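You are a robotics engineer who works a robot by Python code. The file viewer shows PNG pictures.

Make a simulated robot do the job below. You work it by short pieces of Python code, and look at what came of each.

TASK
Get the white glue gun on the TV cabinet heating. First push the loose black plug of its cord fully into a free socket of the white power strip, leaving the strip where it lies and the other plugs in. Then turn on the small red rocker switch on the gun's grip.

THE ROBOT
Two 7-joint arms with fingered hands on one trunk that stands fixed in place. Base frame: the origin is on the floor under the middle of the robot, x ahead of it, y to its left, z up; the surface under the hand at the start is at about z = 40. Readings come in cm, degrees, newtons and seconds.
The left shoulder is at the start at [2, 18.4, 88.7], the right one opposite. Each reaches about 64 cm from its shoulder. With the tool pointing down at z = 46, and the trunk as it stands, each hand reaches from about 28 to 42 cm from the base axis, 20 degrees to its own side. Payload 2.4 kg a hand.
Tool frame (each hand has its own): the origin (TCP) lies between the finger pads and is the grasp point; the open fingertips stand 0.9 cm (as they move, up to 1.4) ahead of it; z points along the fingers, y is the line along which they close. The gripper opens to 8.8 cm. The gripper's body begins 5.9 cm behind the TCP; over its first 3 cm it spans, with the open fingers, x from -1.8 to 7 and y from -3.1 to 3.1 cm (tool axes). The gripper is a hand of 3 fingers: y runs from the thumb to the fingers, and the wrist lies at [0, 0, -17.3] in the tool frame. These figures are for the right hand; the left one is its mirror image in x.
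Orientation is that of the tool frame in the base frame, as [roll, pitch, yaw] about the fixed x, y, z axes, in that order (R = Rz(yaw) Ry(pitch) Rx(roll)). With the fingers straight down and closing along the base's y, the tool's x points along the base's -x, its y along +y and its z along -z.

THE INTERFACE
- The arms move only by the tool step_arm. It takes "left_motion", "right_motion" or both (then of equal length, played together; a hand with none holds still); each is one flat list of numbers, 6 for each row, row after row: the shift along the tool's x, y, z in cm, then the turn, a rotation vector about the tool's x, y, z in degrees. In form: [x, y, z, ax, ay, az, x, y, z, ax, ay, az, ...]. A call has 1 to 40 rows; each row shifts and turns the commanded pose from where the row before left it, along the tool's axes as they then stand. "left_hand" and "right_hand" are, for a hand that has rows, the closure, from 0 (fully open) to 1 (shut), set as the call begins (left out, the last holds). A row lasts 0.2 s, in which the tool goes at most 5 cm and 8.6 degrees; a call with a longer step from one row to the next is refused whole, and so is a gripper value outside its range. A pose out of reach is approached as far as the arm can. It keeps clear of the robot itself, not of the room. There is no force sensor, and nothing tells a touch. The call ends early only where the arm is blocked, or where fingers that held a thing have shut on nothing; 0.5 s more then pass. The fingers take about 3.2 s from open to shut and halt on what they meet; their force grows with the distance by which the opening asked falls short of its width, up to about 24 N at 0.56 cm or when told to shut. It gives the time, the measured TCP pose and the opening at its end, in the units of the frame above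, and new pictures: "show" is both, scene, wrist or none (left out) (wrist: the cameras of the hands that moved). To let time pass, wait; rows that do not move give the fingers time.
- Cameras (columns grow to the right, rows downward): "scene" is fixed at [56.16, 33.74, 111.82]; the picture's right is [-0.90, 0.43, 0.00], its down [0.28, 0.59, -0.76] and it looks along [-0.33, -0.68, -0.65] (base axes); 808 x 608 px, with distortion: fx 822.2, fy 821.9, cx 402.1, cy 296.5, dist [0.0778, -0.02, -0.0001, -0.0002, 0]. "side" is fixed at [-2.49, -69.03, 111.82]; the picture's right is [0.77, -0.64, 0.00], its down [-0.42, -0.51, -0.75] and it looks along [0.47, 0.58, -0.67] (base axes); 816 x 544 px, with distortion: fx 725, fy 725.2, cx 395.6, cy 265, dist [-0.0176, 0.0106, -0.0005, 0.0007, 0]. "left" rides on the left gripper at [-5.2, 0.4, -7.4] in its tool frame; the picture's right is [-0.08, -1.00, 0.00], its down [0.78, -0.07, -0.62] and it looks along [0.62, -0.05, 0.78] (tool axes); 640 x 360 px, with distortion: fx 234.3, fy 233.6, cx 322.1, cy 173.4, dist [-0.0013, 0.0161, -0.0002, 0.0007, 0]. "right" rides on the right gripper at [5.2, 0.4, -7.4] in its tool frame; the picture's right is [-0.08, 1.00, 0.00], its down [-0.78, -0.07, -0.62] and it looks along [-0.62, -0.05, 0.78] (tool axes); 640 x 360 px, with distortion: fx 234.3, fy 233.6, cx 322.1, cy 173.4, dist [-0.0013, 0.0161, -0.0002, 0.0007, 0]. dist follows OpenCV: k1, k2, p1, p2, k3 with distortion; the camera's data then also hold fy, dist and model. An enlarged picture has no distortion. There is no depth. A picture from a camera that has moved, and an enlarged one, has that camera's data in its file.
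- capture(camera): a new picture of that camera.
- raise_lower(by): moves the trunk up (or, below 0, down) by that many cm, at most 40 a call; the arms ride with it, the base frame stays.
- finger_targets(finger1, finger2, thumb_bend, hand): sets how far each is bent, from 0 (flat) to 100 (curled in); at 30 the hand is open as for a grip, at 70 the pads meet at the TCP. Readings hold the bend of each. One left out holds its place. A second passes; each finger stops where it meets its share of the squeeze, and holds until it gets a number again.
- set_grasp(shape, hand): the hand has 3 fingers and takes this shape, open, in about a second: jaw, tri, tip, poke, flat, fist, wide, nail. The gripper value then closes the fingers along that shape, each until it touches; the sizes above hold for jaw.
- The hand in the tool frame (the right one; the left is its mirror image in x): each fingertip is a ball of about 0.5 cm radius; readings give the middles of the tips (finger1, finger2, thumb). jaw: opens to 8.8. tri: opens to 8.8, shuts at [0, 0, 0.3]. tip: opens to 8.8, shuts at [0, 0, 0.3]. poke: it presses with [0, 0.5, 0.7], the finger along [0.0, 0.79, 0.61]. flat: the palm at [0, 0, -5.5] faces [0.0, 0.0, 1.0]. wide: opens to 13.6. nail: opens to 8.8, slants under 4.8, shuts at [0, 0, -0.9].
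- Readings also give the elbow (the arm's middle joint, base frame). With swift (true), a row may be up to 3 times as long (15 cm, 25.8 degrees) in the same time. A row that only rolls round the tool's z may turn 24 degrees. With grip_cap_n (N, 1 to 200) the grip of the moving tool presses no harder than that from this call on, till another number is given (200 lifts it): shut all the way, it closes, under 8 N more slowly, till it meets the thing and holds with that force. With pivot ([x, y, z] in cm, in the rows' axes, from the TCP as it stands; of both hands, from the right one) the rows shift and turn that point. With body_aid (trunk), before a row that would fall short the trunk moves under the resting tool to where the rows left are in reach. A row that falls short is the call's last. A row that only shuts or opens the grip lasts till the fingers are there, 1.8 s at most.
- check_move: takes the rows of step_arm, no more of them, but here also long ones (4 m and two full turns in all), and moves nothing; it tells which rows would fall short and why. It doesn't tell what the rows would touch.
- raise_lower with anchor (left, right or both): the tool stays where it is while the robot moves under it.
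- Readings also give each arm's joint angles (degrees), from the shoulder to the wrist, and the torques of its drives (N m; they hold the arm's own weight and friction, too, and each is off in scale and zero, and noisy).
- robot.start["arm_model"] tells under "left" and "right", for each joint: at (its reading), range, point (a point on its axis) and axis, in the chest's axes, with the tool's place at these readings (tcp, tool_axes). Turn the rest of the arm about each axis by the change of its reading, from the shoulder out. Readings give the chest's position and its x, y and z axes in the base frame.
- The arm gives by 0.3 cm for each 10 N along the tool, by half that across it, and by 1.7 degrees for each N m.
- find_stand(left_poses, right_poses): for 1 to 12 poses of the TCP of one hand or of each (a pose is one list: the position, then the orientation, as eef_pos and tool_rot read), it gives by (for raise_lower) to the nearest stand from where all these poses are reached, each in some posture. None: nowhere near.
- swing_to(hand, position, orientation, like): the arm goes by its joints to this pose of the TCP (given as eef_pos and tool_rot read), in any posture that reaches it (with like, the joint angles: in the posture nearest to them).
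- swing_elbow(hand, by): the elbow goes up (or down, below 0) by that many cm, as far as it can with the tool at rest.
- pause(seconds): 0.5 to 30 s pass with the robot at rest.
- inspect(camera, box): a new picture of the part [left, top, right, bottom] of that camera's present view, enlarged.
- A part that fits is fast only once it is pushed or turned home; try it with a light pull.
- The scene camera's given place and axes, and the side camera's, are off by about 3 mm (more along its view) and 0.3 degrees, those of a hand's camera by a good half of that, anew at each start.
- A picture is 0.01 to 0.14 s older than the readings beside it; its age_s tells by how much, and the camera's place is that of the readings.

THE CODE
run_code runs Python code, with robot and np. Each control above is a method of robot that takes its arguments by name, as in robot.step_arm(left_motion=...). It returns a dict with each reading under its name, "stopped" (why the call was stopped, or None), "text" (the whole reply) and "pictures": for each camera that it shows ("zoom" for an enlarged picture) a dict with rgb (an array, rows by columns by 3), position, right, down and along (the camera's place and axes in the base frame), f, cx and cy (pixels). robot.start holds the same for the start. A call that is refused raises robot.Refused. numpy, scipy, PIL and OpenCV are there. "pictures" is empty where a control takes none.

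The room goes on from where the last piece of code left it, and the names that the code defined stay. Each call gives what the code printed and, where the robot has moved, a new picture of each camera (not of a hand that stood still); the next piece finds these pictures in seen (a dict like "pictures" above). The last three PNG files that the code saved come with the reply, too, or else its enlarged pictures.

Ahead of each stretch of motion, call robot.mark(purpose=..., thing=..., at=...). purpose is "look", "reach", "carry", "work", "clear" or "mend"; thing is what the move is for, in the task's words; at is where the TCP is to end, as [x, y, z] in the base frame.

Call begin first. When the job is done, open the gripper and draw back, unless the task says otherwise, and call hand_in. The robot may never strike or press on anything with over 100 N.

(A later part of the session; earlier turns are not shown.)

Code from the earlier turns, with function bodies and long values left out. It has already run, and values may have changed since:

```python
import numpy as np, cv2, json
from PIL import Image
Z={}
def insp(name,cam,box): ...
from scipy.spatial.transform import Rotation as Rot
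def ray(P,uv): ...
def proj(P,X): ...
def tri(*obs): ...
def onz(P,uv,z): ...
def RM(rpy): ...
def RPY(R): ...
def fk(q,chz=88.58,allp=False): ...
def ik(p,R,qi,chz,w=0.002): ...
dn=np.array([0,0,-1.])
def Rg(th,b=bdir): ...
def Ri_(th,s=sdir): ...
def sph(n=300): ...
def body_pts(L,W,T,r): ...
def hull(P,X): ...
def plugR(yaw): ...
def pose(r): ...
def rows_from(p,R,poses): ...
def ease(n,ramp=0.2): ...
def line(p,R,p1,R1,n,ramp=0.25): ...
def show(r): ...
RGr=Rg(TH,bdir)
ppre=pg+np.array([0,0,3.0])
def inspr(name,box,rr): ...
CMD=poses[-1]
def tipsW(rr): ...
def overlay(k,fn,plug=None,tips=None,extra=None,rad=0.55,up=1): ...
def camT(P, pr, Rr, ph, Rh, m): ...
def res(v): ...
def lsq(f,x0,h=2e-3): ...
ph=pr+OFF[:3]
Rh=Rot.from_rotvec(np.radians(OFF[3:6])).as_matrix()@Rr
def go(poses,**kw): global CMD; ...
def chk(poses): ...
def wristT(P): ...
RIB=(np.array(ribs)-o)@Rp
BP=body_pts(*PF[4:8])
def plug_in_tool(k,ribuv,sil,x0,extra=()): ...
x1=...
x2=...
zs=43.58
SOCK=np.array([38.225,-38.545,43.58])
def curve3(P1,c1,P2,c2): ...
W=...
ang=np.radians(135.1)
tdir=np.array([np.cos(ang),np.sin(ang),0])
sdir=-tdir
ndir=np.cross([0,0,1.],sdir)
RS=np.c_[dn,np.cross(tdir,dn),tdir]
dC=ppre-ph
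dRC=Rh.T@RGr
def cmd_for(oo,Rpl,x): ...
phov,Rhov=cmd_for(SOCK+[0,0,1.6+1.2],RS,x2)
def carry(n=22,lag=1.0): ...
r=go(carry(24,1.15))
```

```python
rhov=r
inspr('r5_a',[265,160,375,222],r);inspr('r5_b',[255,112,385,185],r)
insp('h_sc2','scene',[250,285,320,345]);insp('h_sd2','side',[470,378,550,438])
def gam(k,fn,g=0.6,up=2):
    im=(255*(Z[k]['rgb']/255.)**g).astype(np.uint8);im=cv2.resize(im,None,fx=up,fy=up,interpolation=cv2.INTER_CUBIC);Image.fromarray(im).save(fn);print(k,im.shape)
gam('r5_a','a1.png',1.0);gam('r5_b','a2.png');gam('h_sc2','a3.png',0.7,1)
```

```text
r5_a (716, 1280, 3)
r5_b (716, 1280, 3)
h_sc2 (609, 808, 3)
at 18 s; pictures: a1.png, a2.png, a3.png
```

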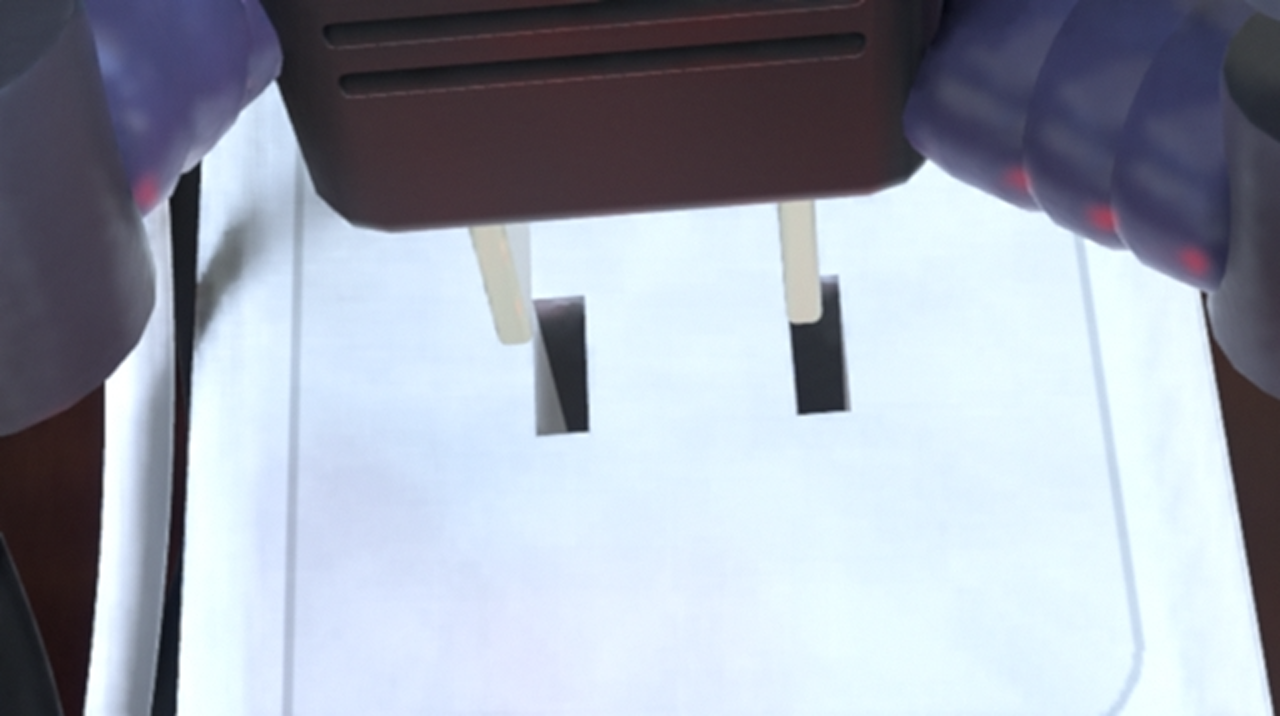

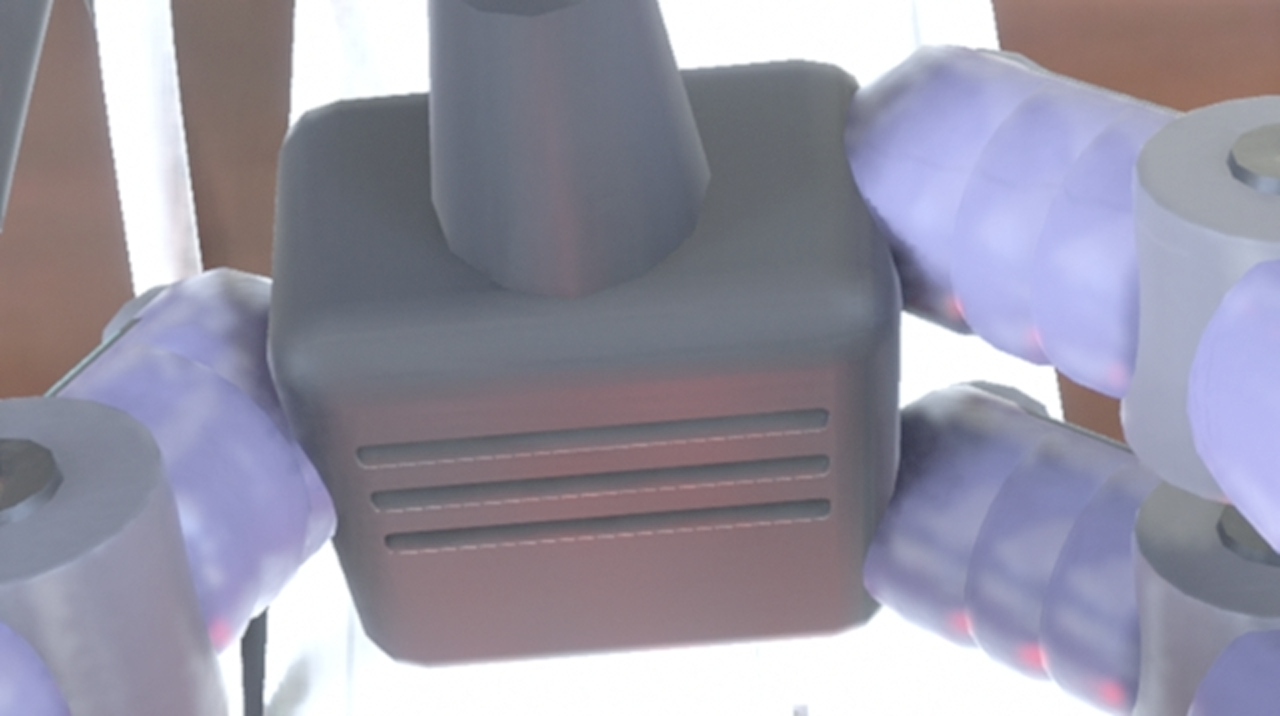

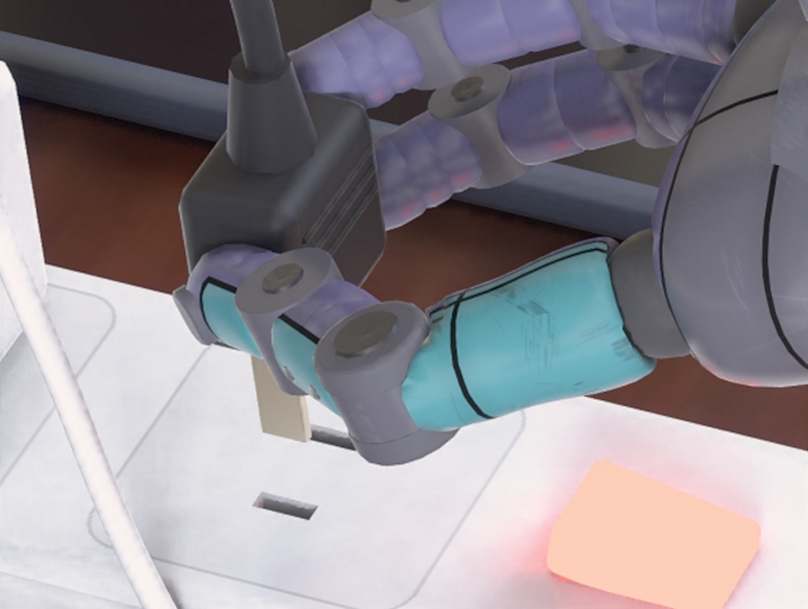

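```python
h2=lambda a:(np.array(a,float)+.5)/2-.5
def pt(h,pts): return np.array([cv2.pointPolygonTest(h,(float(a),float(b)),True) for a,b in pts])
def wristW(P,ph_,Rh_):
    Q=wristT(P);Q['position']=ph_+Rh_@Q['position']
    for k in('right','down','along'): Q[k]=Rh_@Q[k]
    return Q
rot=lambda v:Rot.from_rotvec(np.radians(v)).as_matrix()
ph0=CMD[0]-dC;Rh0=CMD[1]@dRC.T
def unpack(v):
    return ph0+v[:3],rot(v[3:6])@Rh0,SOCK+RS@(v[6:9]+[-2.8,0,0]),RS@rot(v[9:12])
def res(v):
    ph_,Rh_,oo,RR=unpack(v);sl,sw=v[12:14];so=SOCK+RS@[0,v[14],v[15]]
    sc=lambda s,w,t: so+RS@[0,s*.635+w*sw,t*sl]
    A=wristW(Z['r5_a'],ph_,Rh_);B=wristW(Z['r5_b'],ph_,Rh_);Bw=BP@RR.T+oo;PW=lambda X:np.array(X)@RR.T+oo
    out=[v[:3]/.3,v[3:6]/.4]
    out.append((proj(A,[sc(-1,-1,-1),sc(-1,1,-1),sc(-1,1,1),sc(-1,-1,1),sc(1,1,-1),sc(1,1,1),sc(1,-1,1)])-h2([(533,300),(584,296),(589,431),(537,436),(836,275),(850,410),(797,414)])).ravel())
    out.append((proj(A,PW([[1.58,-.635,.315],[1.58,.635,.315]]))-h2([(515,343),(806,322)])).ravel())
    out.append((proj(B,PW(RIB))-h2([(823,419),(824,464),(825,508),(362,457),(377,501),(390,542)])).ravel()/1.5)
    out.append(pt(hull(B,Bw),h2([(340,101),(420,93),(690,68),(800,61),(850,80),(900,330),(899,400),(840,632),(620,651),(430,665),(370,636),(345,570),(275,220),(283,145)]))/1.5)
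    C=Z['h_sc2'];D=Z['h_sd']
    out.append((proj(C,PW([[1.58,-.71,-.315],[1.58,-.71,.315]]))-[(262,432),(305,441)]).ravel()/1.5)
    out.append(pt(hull(C,Bw),[(181,205),(186,255),(205,160),(340,97),(366,112),(384,245),(365,282)])/1.5)
    out.append((proj(C,[sc(-1,1,-1),sc(-1,1,1),sc(-1,-1,1),sc(-1,-1,-1)])-[(262,491),(318,506),(309,520),(252,505)]).ravel()/1.5)
    out.append((proj(D,PW([[1.58,.71,-.315],[1.58,.71,.315]]))-[(410,349),(370,346)]).ravel()/1.5)
    out.append(pt(hull(D,Bw),[(385,80),(366,97),(470,130),(472,190),(450,300),(430,304),(355,190)])/1.5)
    out.append((proj(D,[sc(1,-1,1),sc(1,-1,-1),sc(1,1,-1),sc(1,1,1)])-[(374,395),(424,399),(423,414),(373,410)]).ravel()/1.5)
    return np.concatenate(out)
s=lsq(res,np.r_[np.zeros(12),.38,.13,0,0],h=4e-3);print(s.x);print(s.fun);print(np.sqrt(np.diag(np.linalg.inv(s.jac.T@s.jac))))
ph5,Rh5,o5,R5=unpack(s.x);SO=SOCK+RS@[0,s.x[14],s.x[15]]
print('tip mid in socket frame',RS.T@(o5+R5@[1.58,0,0]-SO))
x3=(Rh5.T@(o5-ph5),Rh5.T@R5);print((np.array(r['right_fingertips'])-x3[0])@x3[1])
```

```text
[-0.08  0.2   0.12  0.04  0.34 -0.23 -0.12 -0.1   0.2   0.79 -0.69  0.41  0.37  0.13 -0.01 -0.01]
[-0.28  0.65  0.39  0.11  0.85 -0.59 -0.4   0.33 -0.51  0.22  0.13  0.2   0.01 -0.16  0.57  0.13  0.42  0.01  0.64  0.16  0.36 -0.68 -0.81 -0.84  0.54  0.28
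  0.59  0.23 -0.69  0.28  0.47 -0.5   0.17 -0.56  0.36 -0.05  0.35  0.06 -0.44  0.41  0.47 -0.83 -0.88  0.82  0.32  0.46  0.48  0.93 -0.26 -0.28  0.03 -0.55
  3.46  1.42  0.65 -1.22 -1.37 -0.82  1.52  3.47  0.68  0.49  1.39  0.76  0.72  0.51  0.68  0.85  1.31  3.32  0.75  0.85 -0.04  2.12 -1.    2.99  2.22  0.25
 -1.39  0.18  0.82  0.19  1.36  0.16  2.23 -0.21  1.62 -0.2 ]
[0.01 0.01 0.02 0.17 0.15 0.22 0.01 0.01 0.01 0.29 0.16 0.21 0.   0.   0.01 0.01]
tip mid in socket frame [-1.34 -0.07  0.23]
[[-2.04  1.48 -0.21]
 [-0.66  1.59  0.46]
 [-1.46 -1.42  0.23]]
at 18 s; pictures: none, as the robot has not moved
```

```python
def res2(v):
    e=res(v[:16]).copy()
    e[50:54]+=np.tile(v[16:18],2);e[61:69]+=np.tile(v[16:18],2);e[69:73]+=np.tile(v[18:20],2);e[80:88]+=np.tile(v[18:20],2)
    e[54:61]*=.5;e[73:80]*=.5
    return np.r_[e,v[14:16]/.02]
s=lsq(res2,np.r_[s.x[:16],0,0,0,0],h=4e-3);print(s.x);print(s.fun[50:])
ph5,Rh5,o5,R5=unpack(s.x);SO=SOCK+RS@[0,s.x[14],s.x[15]];SLW=s.x[12:14]
print('tip mid in socket frame',RS.T@(o5+R5@[1.58,0,0]-SO))
x3=(Rh5.T@(o5-ph5),Rh5.T@R5)
dC=CMD[0]-ph5;dRC=Rh5.T@CMD[1]
p2,R2=cmd_for(SO+[0,0,1.58+0.3],RS,x3);print(p2-CMD[0])
robot.mark(purpose='carry',thing='loose black plug',at=[float(x) for x in p2])
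r=go(line(*CMD,p2,R2,4,0.5))
inspr('r6_a',[265,145,375,207],r)
insp('i_sc','scene',[250,295,320,348]);insp('i_sd','side',[470,392,550,445])
gam('r6_a','a1.png',1.0);gam('i_sc','a2.png',.8,1);gam('i_sd','a3.png',.8,1)
```

```text
Traceback (most recent call last):
  File "code21", line 7, in <module>
    s=lsq(res2,np.r_[s.x[:16],0,0,0,0],h=4e-3);print(s.x);print(s.fun[50:])
  File "code12", line 30, in lsq
    return least_squares(f,np.array(x0,float),jac=J)
  File "code21", line 4, in res2
    e[50:54]+=np.tile(v[16:18],2);e[61:69]+=np.tile(v[16:18],2);e[69:73]+=np.tile(v[18:20],2);e[80:88]+=np.tile(v[18:20],2)
                                  ^^^^^^^^^^^^^^^^^^^^^^^^^^^^^
ValueError: operands could not be broadcast together with shapes (8,) (4,) (8,)
at 18 s; pictures: none, as the robot has not moved
```

```python
def res2(v):
    e=res(v[:16]).copy()
    e[50:54]+=np.tile(v[16:18],2);e[61:69]+=np.tile(v[16:18],4);e[69:73]+=np.tile(v[18:20],2);e[80:88]+=np.tile(v[18:20],4)
    e[54:61]*=.5;e[73:80]*=.5
    return np.r_[e,v[14:16]/.02]
s=lsq(res2,np.r_[s.x[:16],0,0,0,0],h=4e-3);print(s.x);print(s.fun[50:])
ph5,Rh5,o5,R5=unpack(s.x);SO=SOCK+RS@[0,s.x[14],s.x[15]];SLW=s.x[12:14]
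tm=RS.T@(o5+R5@[1.58,0,0]-SO);print('tip mid in socket frame',tm)
assert np.linalg.norm(tm-[-1.34,-.07,.23])<0.15
x3=(Rh5.T@(o5-ph5),Rh5.T@R5)
dC=CMD[0]-ph5;dRC=Rh5.T@CMD[1]
p2,R2=cmd_for(SO+[0,0,1.58+0.3],RS,x3);print(p2-CMD[0])
robot.mark(purpose='carry',thing='loose black plug',at=[float(x) for x in p2])
r=go(line(*CMD,p2,R2,4,0.5))
inspr('r6_a',[265,145,375,207],r)
insp('i_sc','scene',[250,295,320,348]);insp('i_sd','side',[470,392,550,445])
gam('r6_a','a1.png',1.0);gam('i_sc','a2.png',.8,1);gam('i_sd','a3.png',.8,1)
```

```text
[-0.09  0.19  0.11 -0.01  0.39 -0.17 -0.11 -0.09  0.2   0.65 -0.74  0.49  0.37  0.13 -0.   -0.01 -1.31 -0.69 -1.66 -0.45]
[-0.96 -1.06  2.49  0.83  0.28 -0.63 -0.78 -0.49  0.67  1.74  0.39 -0.54  0.43 -0.29 -0.24 -0.53 -0.3  -0.17  0.34  1.67  0.71 -0.79 -0.04  0.9  -0.52  1.5
  1.19  0.29 -0.55  0.12 -0.9   0.04 -0.37  0.01  0.5  -0.37 -0.11 -0.35 -0.11 -0.5 ]
tip mid in socket frame [-1.33 -0.08  0.23]
[ 0.06 -0.21 -1.03]
stopped None
clock 19.6
right_eef_pos [38.01, -38.36, 46.33]
right_tool_rot [-179.4, -69.9, -46.3]
right_finger_gap 1.98
right_bend [63.0, 63.0, 60.0]
right_fingertips [[0.75, 1.32, 0.45], [-0.77, 1.44, 0.3], [0.04, -1.57, 0.2]]
right_joint angles [85.5, 13.1, -4.9, 86.3, 30.7, 67.5, 96.1]
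right_joint torques [6.52, 0.51, -0.41, -0.72, -0.03, 0.19, 0.01]
right_elbow [25.01, -24.03, 74.38]
chest position [-0.01, 0.06, 78.67]
cmd [ 38.26 -38.33  46.38] [-178.51  -70.15  -47.03]
r6_a (716, 1280, 3)
i_sc (609, 808, 3)
i_sd (542, 816, 3)
at 20 s; pictures: scene, right, side, a1.png, a2.png, a3.png
```

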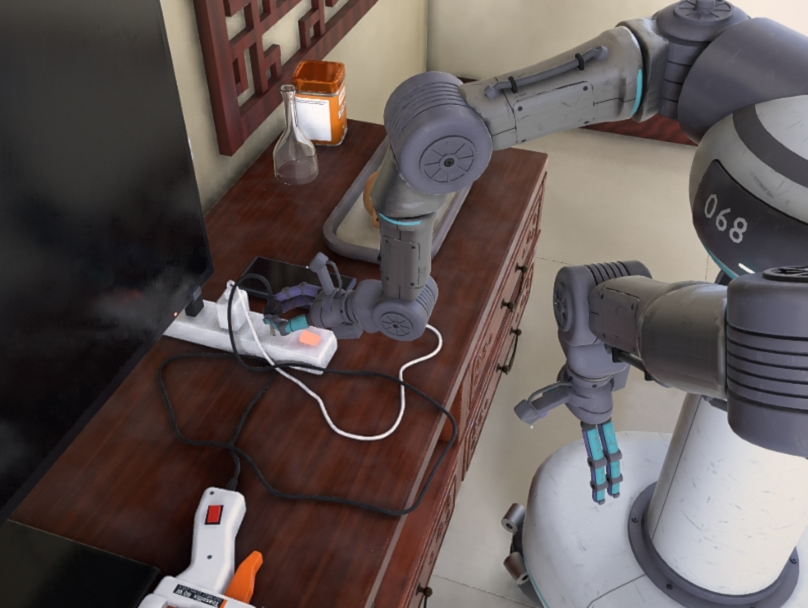

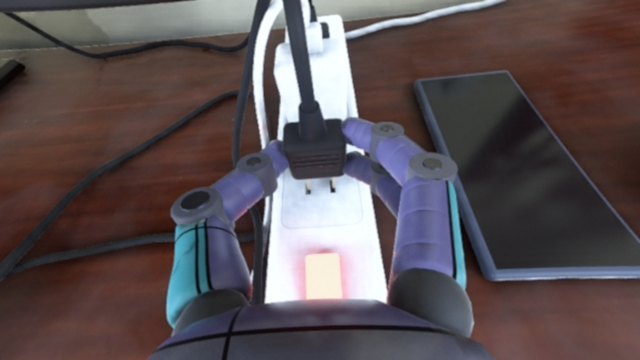

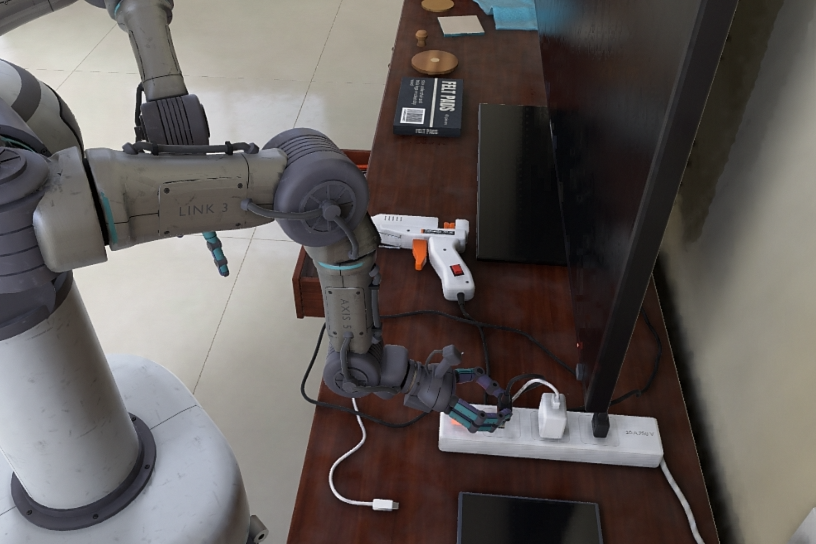

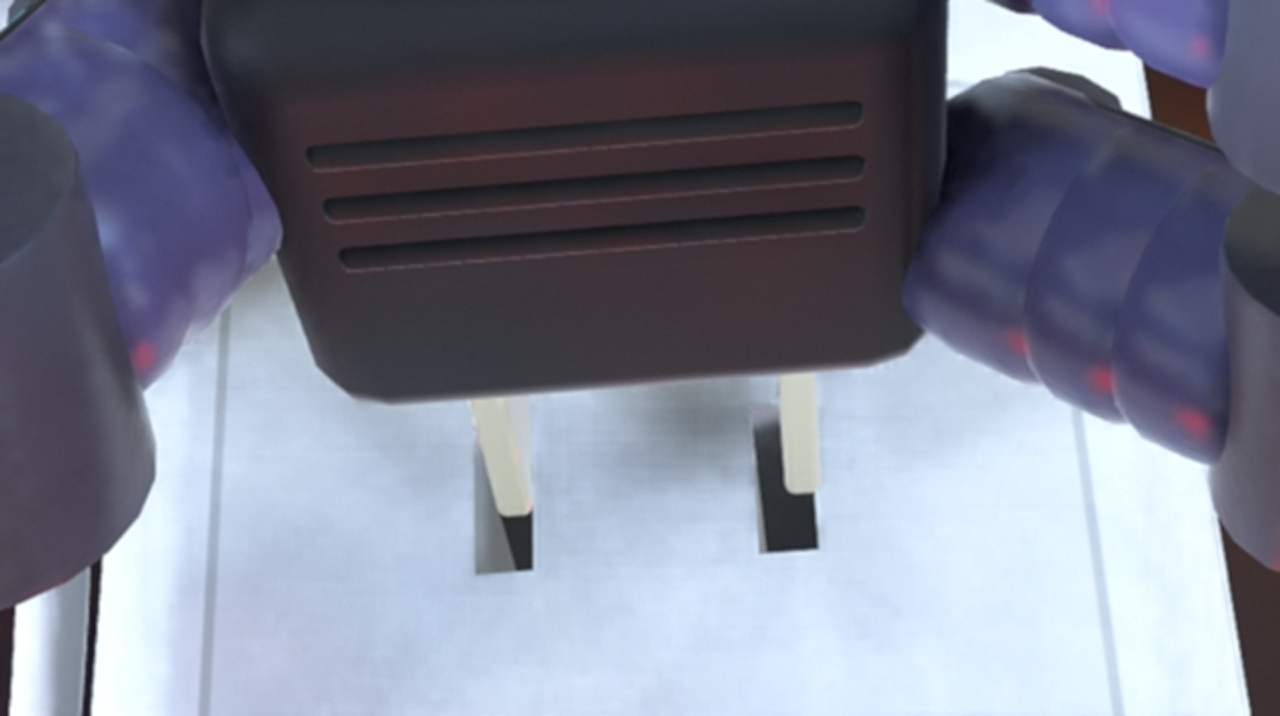

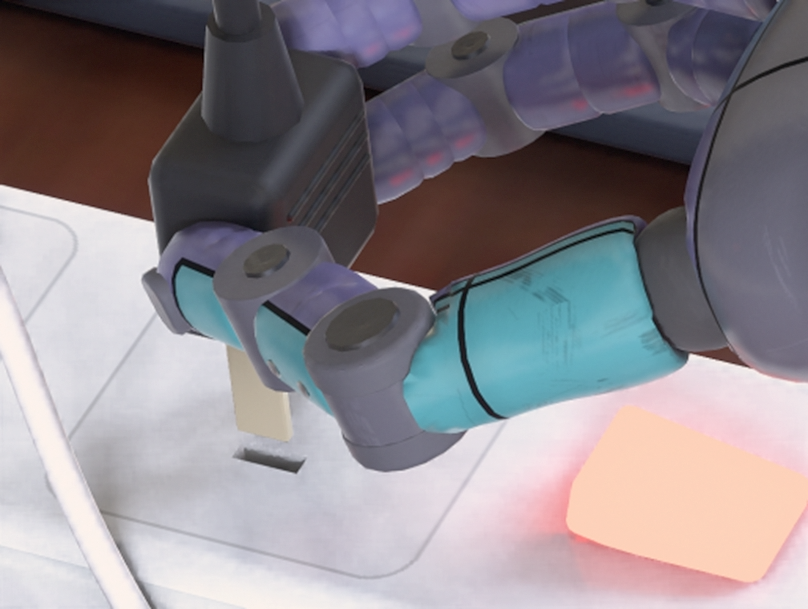

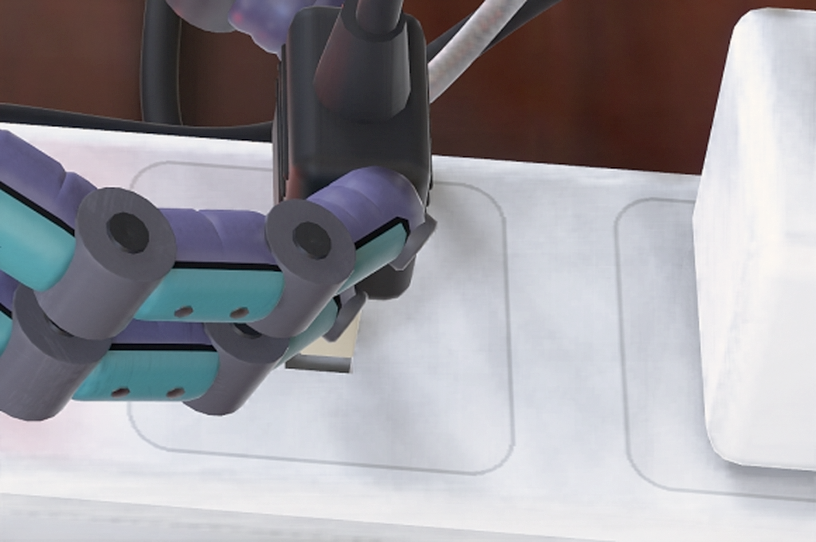

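```python
ph0=CMD[0]-dC;Rh0=CMD[1]@dRC.T
sc=lambda s_,w,t: SO+RS@[0,s_*.635+w*SLW[1],t*SLW[0]]
def res(v):
    ph_=ph0+v[:3];Rh_=rot(v[3:6])@Rh0;oo=ph_+Rh_@x3[0];RR=Rh_@x3[1];PW=lambda X:np.array(X)@RR.T+oo
    A=wristW(Z['r6_a'],ph_,Rh_);C=Z['i_sc'];D=Z['i_sd']
    out=[v[:3]/.3,v[3:6]/.3]
    out.append((proj(A,[sc(-1,1,1),sc(-1,-1,1),sc(1,1,1),sc(1,-1,1)])-h2([(533,569),(475,574),(819,548),(759,553)])).ravel())
    out.append((proj(A,PW([[1.58,-.635,.315],[1.58,.635,.315]]))-h2([(514,516),(803,493)])).ravel())
    out.append((proj(C,PW([[1.58,-.71,-.315],[1.58,-.71,.315]]))+v[6:8]-[(238,431),(287,442)]).ravel()/1.5)
    out.append((proj(C,[sc(-1,1,-1),sc(-1,1,1),sc(-1,-1,1),sc(-1,-1,-1)])+v[6:8]-[(243,443),(306,459),(297,474),(233,458)]).ravel()/1.5)
    out.append((proj(D,PW([[1.58,.71,-.315]]))+v[8:10]-[(352,358)]).ravel()/1.5)
    out.append((proj(D,[sc(1,1,-1),sc(1,1,1)])+v[8:10]-[(352,373),(286,368)]).ravel()/1.5)
    return np.concatenate(out)
s=lsq(res,np.zeros(10),h=4e-3);print(s.x);print(s.fun)
ph6=ph0+s.x[:3];Rh6=rot(s.x[3:6])@Rh0;o6=ph6+Rh6@x3[0];R6=Rh6@x3[1]
tm=RS.T@(o6+R6@[1.58,0,0]-SO);print(np.round(tm*10,2),'mm',np.degrees(Rot.from_matrix(RS.T@R6).as_rotvec()))
```

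```text
[-0.02 -0.1   0.01 -0.07  0.09 -0.06 -1.25 -0.03 -4.18 -0.6 ]
[-0.06 -0.33  0.02 -0.25  0.31 -0.2   0.13 -0.06  0.85 -0.46 -0.92 -0.08  0.55 -0.47  0.93  0.03  0.74  0.7  -1.82 -1.39  1.83  0.3   0.09  0.07  0.68 -0.02
 -0.39  0.49 -0.38  0.55  1.51  0.6  -0.37 -0.22 -1.14 -0.38]
[-3.06  0.89 -0.55] mm [ 0.06 -0.01  0.12]
at 20 s; pictures: none, as the robot has not moved
```

```python
pc=CMD[0]+RS@[0,-0.075,0.045];Rc=CMD[1];ztouch=pc[2]-0.306
robot.mark(purpose='work',thing='black plug into the free socket of the power strip',at=[float(pc[0]),float(pc[1]),float(ztouch-1.6)])
r=go([(pc+[0,0,-z],Rc) for z in(0.08,0.2,0.35,0.5,0.65,0.8)])
def look3(n,r):
    inspr(n+'_w',[235,105,405,215],r);insp(n+'_sc','scene',[235,290,335,365]);insp(n+'_sd','side',[470,392,550,445])
    gam(n+'_w','a1.png',.8);gam(n+'_sc','a2.png',.8,1);gam(n+'_sd','a3.png',.8,1)
look3('j',r)
```

```text
stopped None
clock 21.1
right_eef_pos [38.28, -38.28, 45.93]
right_tool_rot [-178.6, -70.8, -47.1]
right_finger_gap 2.01
right_bend [63.0, 63.0, 60.0]
right_fingertips [[0.82, 1.37, 0.21], [-0.78, 1.3, 0.13], [0.04, -1.57, 0.2]]
right_joint angles [83.8, 12.8, -4.3, 84.3, 31.4, 68.0, 95.8]
right_joint torques [2.35, -0.36, 1.2, 0.63, -0.26, -1.61, -0.01]
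right_elbow [24.91, -23.75, 73.67]
chest position [-0.05, 0.1, 78.68]
cmd [ 38.28 -38.25  45.58] [-178.51  -70.15  -47.03]
j_w (716, 1280, 3)
j_sc (609, 808, 3)
j_sd (542, 816, 3)
at 21 s; pictures: scene, right, side, a1.png, a2.png, a3.png
```

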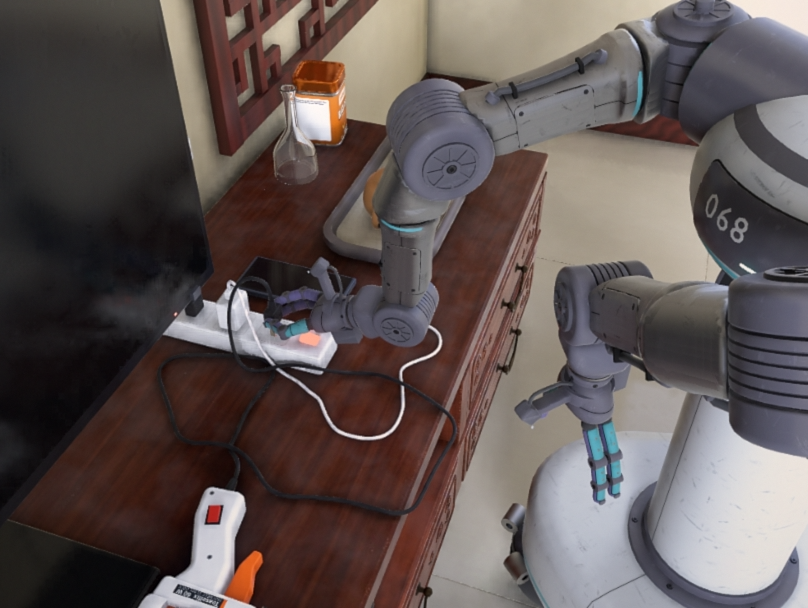

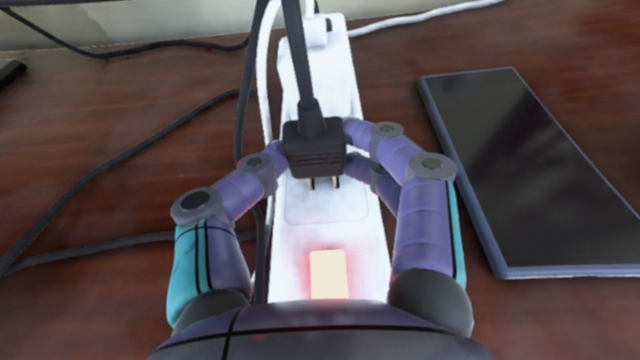

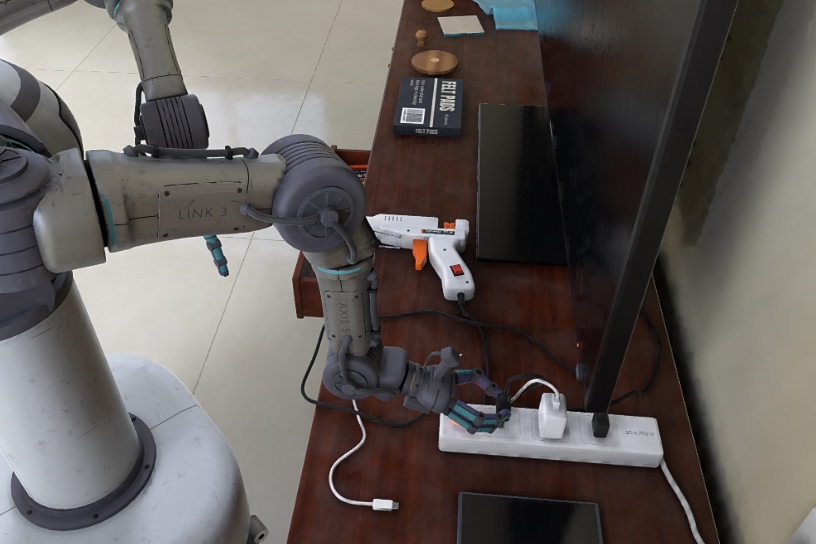

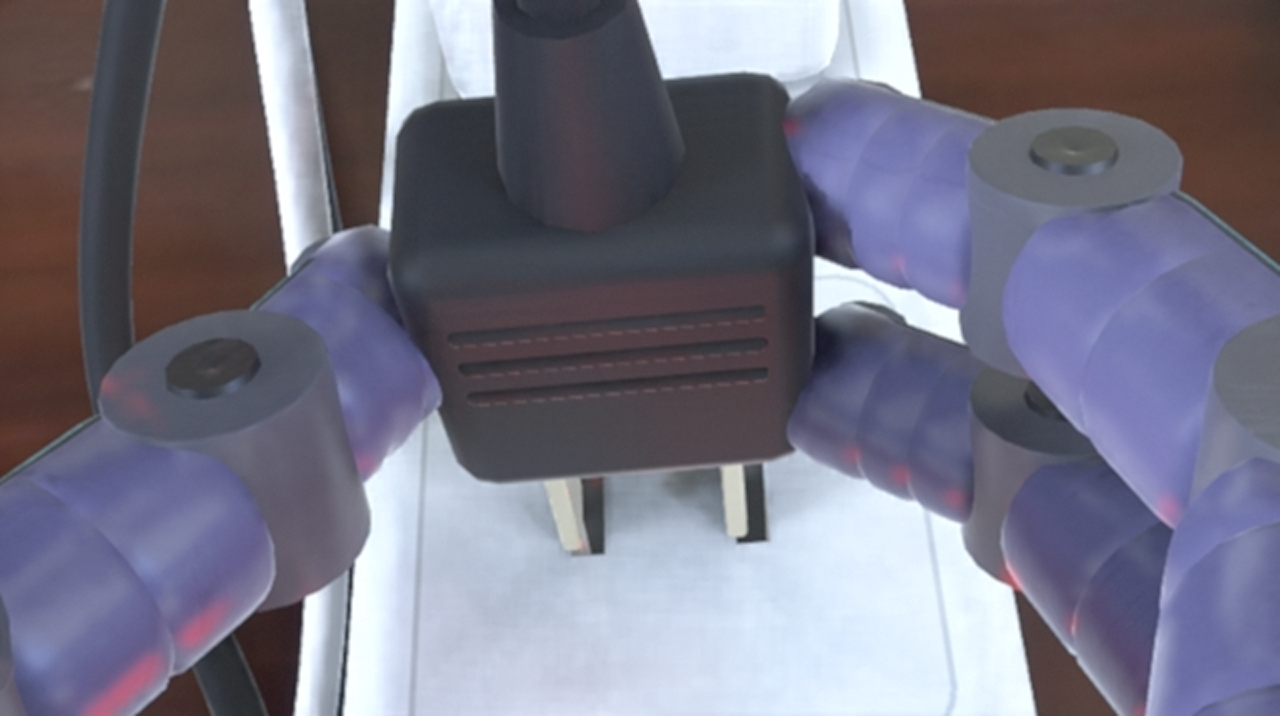

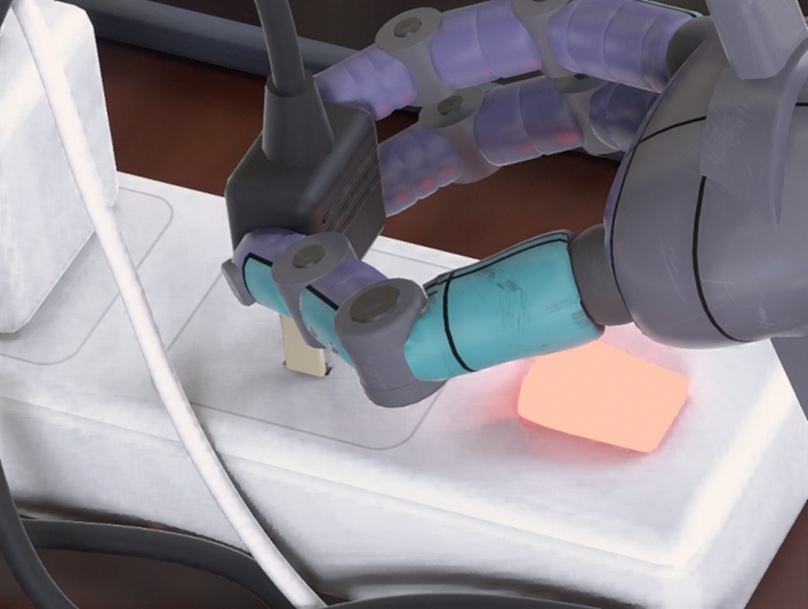

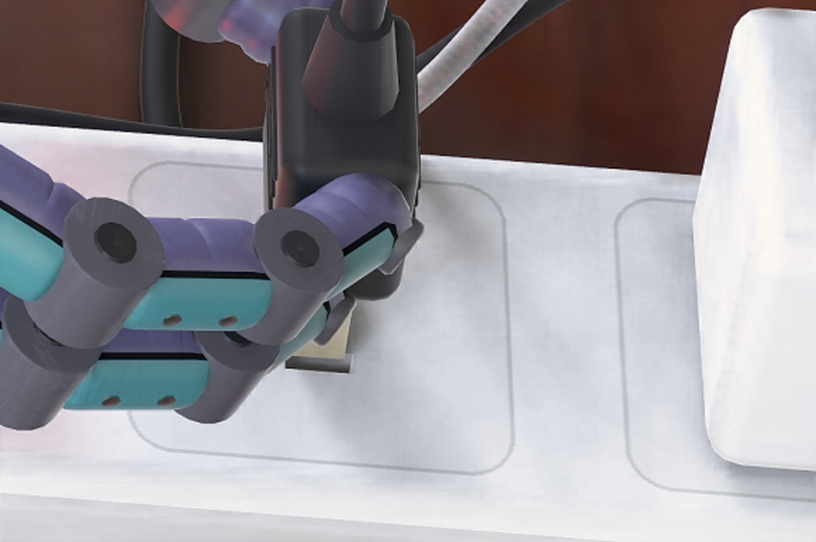

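```python
def force(rr,tau0):
    q=np.array(rr['right_joint angles']);p,_=fk(q,78.67)
    J=np.array([(fk(q+0.01*e,78.67)[0]-p)/np.radians(0.01)/100 for e in np.eye(7)])
    w=np.array([1,1,1.5,1.5,4,4,4])
    return -np.linalg.lstsq(J*w[:,None],(np.array(rr['right_joint torques'])-tau0)*w,rcond=None)[0]
tau0=np.array([6.4,0.55,-0.57,-0.57,-0.04,0.25,0.02]);print('F',force(r,tau0))
robot.mark(purpose='mend',thing='black plug into the free socket of the power strip',at=[float(pc[0]),float(pc[1]),float(ztouch-0.2)])
W_=RS[:,1];T_=RS[:,2]
r=go([(pc+[0,0,-0.5],Rc),(pc+[0,0,-0.36]+0.03*W_,Rc),(pc+[0,0,-0.36]+0.07*W_,Rc),(pc+[0,0,-0.38]+0.09*W_,Rc),(pc+[0,0,-0.45]+0.09*W_,Rc)])
print('F',force(r,tau0))
look3('k',r)
```

```text
F [-1.28 -0.39 11.76]
stopped None
clock 22.6
right_eef_pos [38.24, -38.29, 45.96]
right_tool_rot [-178.7, -70.4, -46.9]
right_finger_gap 1.99
right_bend [63.0, 63.0, 60.0]
right_fingertips [[0.8, 1.28, 0.36], [-0.9, 1.28, 0.26], [0.04, -1.57, 0.2]]
right_joint angles [84.3, 13.0, -4.4, 85.0, 31.1, 67.9, 95.9]
right_joint torques [5.39, 0.17, -0.08, 0.01, -0.03, -0.45, -0.01]
right_elbow [24.96, -23.97, 73.75]
chest position [-0.02, 0.08, 78.68]
cmd [ 38.22 -38.31  45.93] [-178.51  -70.15  -47.03]
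F [-0.14 -0.01  3.99]
k_w (716, 1280, 3)
k_sc (609, 808, 3)
k_sd (542, 816, 3)
at 23 s; pictures: scene, side, a1.png, a2.png, a3.png
```

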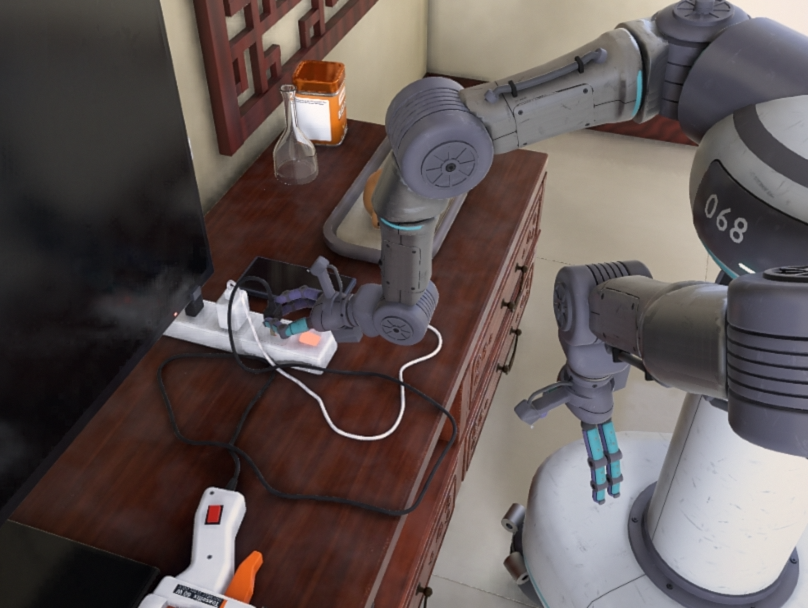

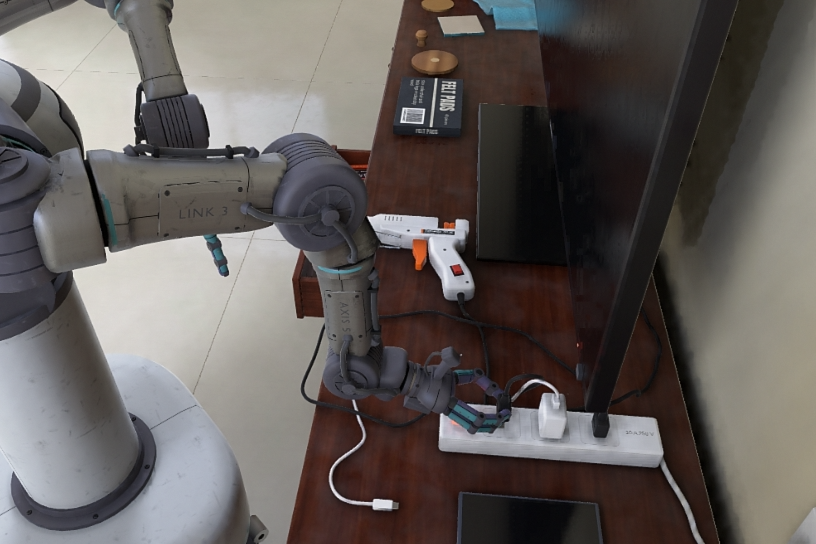

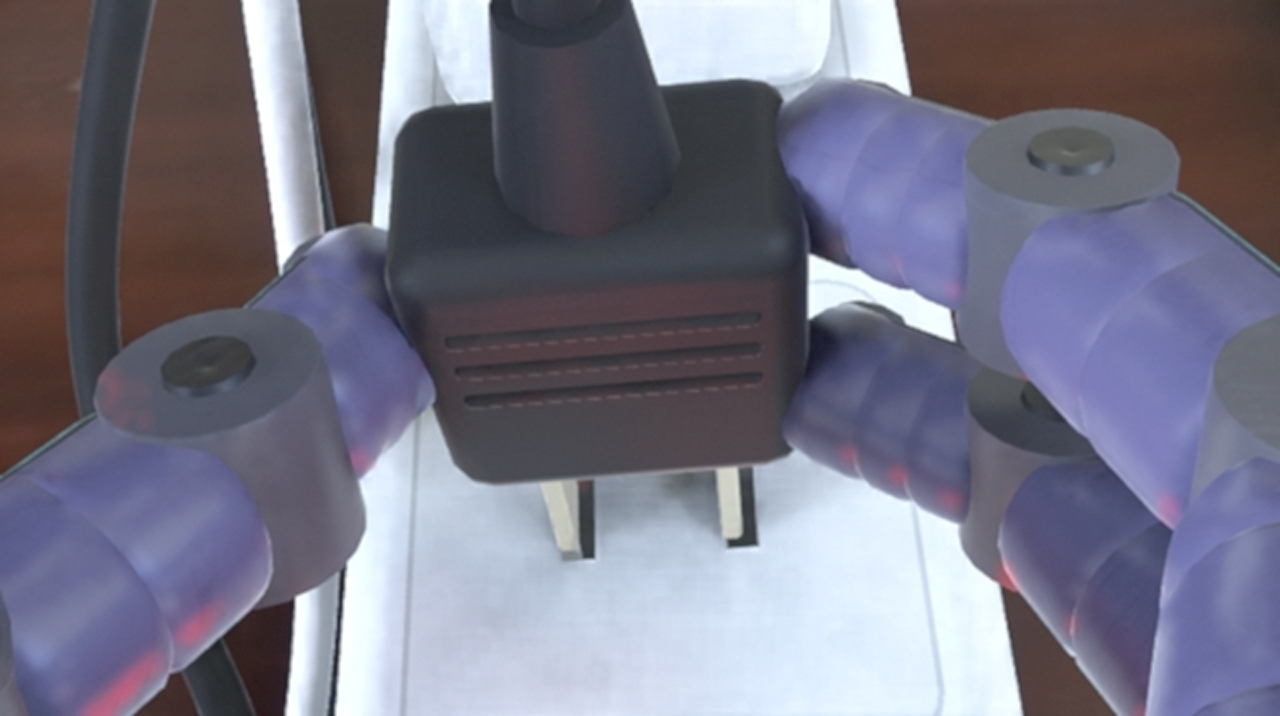

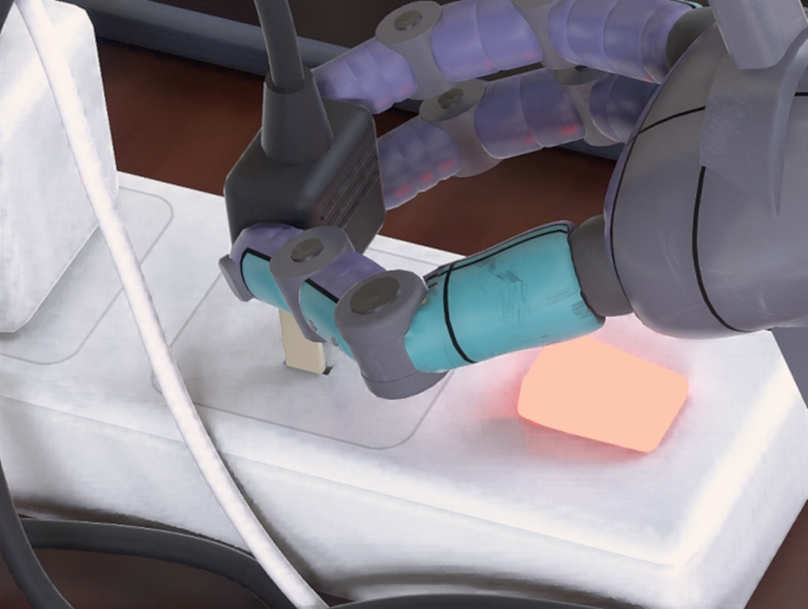

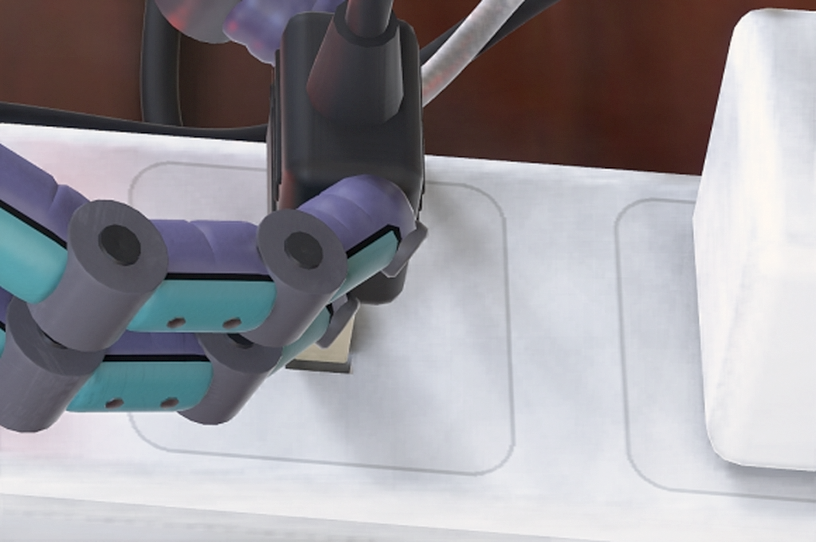

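```python
r=go([(pc+[0,0,-0.28]+0.10*W_,Rc),(pc+[0,0,-0.18]+0.115*W_+0.01*T_,Rc)])
print('F',force(r,tau0))
inspr('l_w',[265,145,375,207],r)
insp('l_sc','scene',[250,295,320,348]);insp('l_sd','side',[470,392,550,445])
gam('l_w','a1.png',1.0);gam('l_sc','a2.png',.8,1);gam('l_sd','a3.png',.8,1)
```

```text
stopped None
clock 23.3
right_eef_pos [38.24, -38.36, 46.13]
right_tool_rot [-178.9, -70.2, -46.9]
right_finger_gap 2.01
right_bend [63.0, 63.0, 60.0]
right_fingertips [[0.8, 1.28, 0.36], [-0.9, 1.28, 0.26], [0.04, -1.57, 0.2]]
right_joint angles [84.7, 13.0, -4.5, 85.4, 31.0, 67.9, 95.9]
right_joint torques [7.08, 0.3, -0.48, -0.51, 0.01, 0.27, 0.0]
right_elbow [24.64, -24.16, 74.04]
chest position [-0.01, 0.06, 78.67]
cmd [ 38.2  -38.32  46.2 ] [-178.51  -70.15  -47.03]
F [ 0.33 -0.51 -0.73]
l_w (716, 1280, 3)
l_sc (609, 808, 3)
l_sd (542, 816, 3)
at 23 s; pictures: scene, side, a1.png, a2.png, a3.png
```

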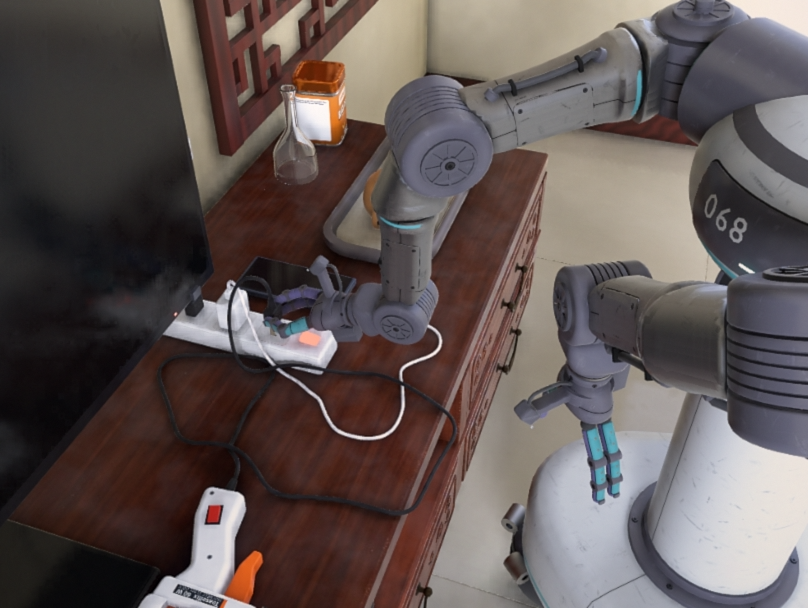

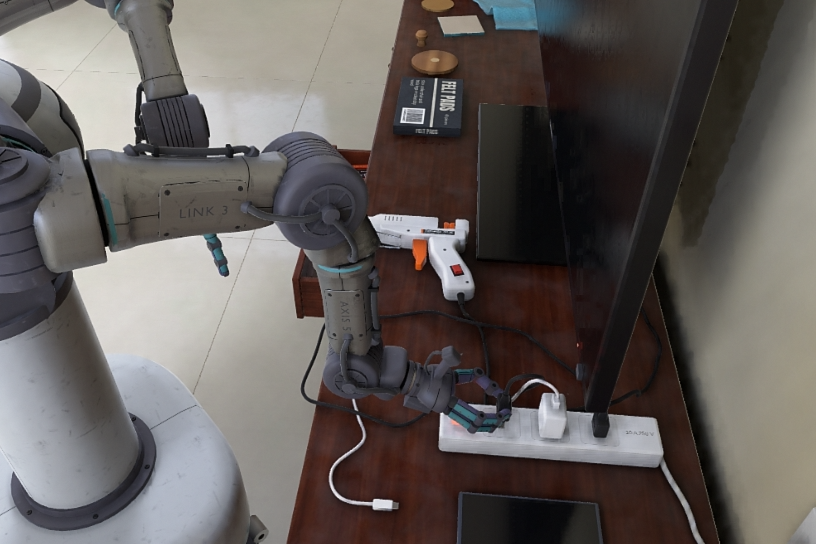

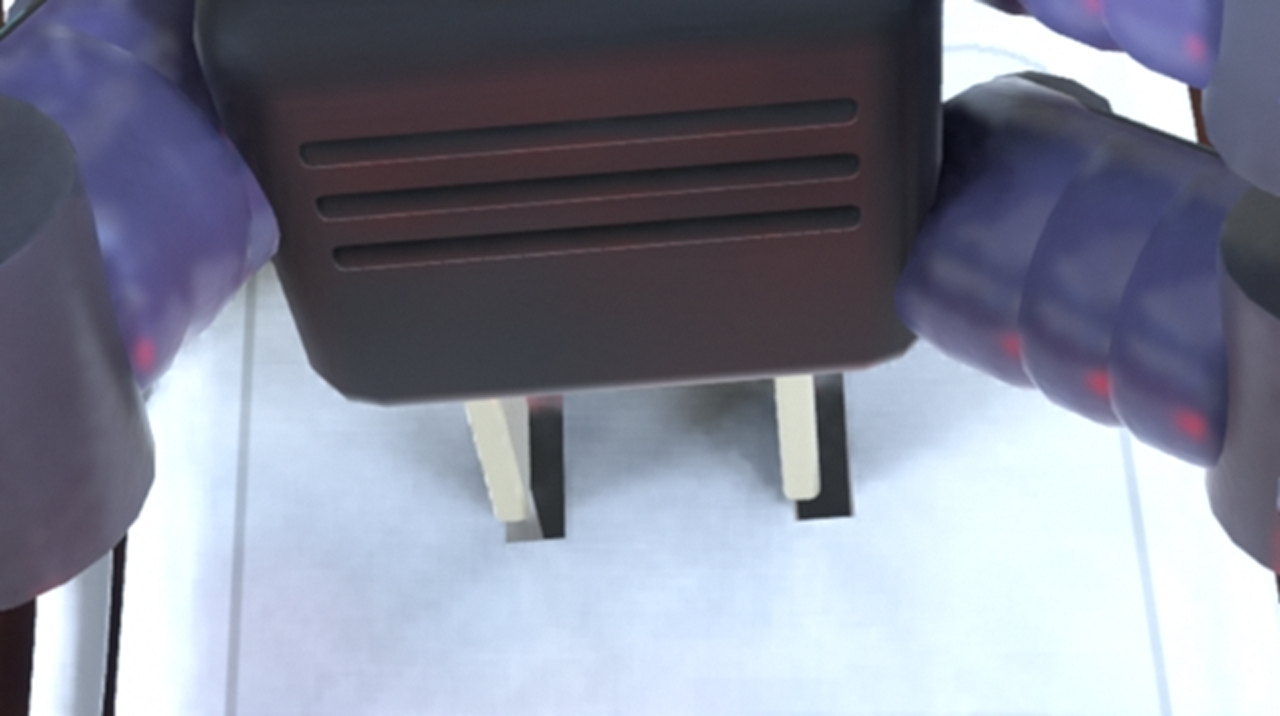

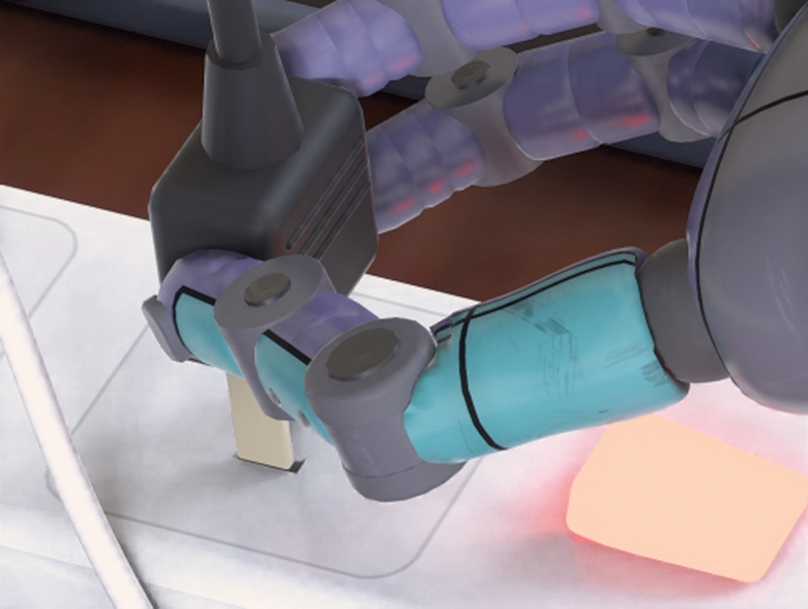

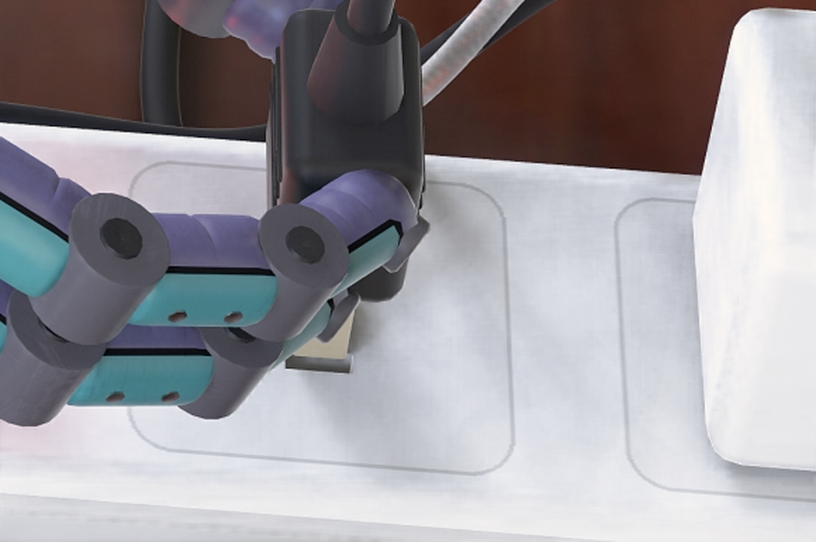

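```python
r=go([(CMD[0]+0.05*W_,Rc),(CMD[0]+0.10*W_,Rc)])
print('F',force(r,tau0))
def look3b(n,r):
    inspr(n+'_w',[265,145,375,207],r)
    insp(n+'_sc','scene',[250,295,320,348]);insp(n+'_sd','side',[470,392,550,445])
    gam(n+'_w','a1.png',1.0);gam(n+'_sc','a2.png',.8,1);gam(n+'_sd','a3.png',.8,1)
look3b('m',r)
```

```text
stopped None
clock 23.9
right_eef_pos [38.09, -38.44, 46.23]
right_tool_rot [-178.9, -70.2, -46.9]
right_finger_gap 2.02
right_bend [63.0, 63.0, 60.0]
right_fingertips [[0.8, 1.28, 0.36], [-0.9, 1.28, 0.26], [0.04, -1.57, 0.2]]
right_joint angles [84.9, 13.2, -4.6, 85.9, 30.7, 68.1, 96.2]
right_joint torques [7.14, 0.7, -0.75, -0.6, -0.07, 0.19, 0.03]
right_elbow [24.77, -24.08, 73.78]
chest position [-0.01, 0.06, 78.67]
cmd [ 38.13 -38.39  46.2 ] [-178.51  -70.15  -47.03]
F [-0.97  0.78  0.46]
m_w (716, 1280, 3)
m_sc (609, 808, 3)
m_sd (542, 816, 3)
at 24 s; pictures: scene, side, a1.png, a2.png, a3.png
```

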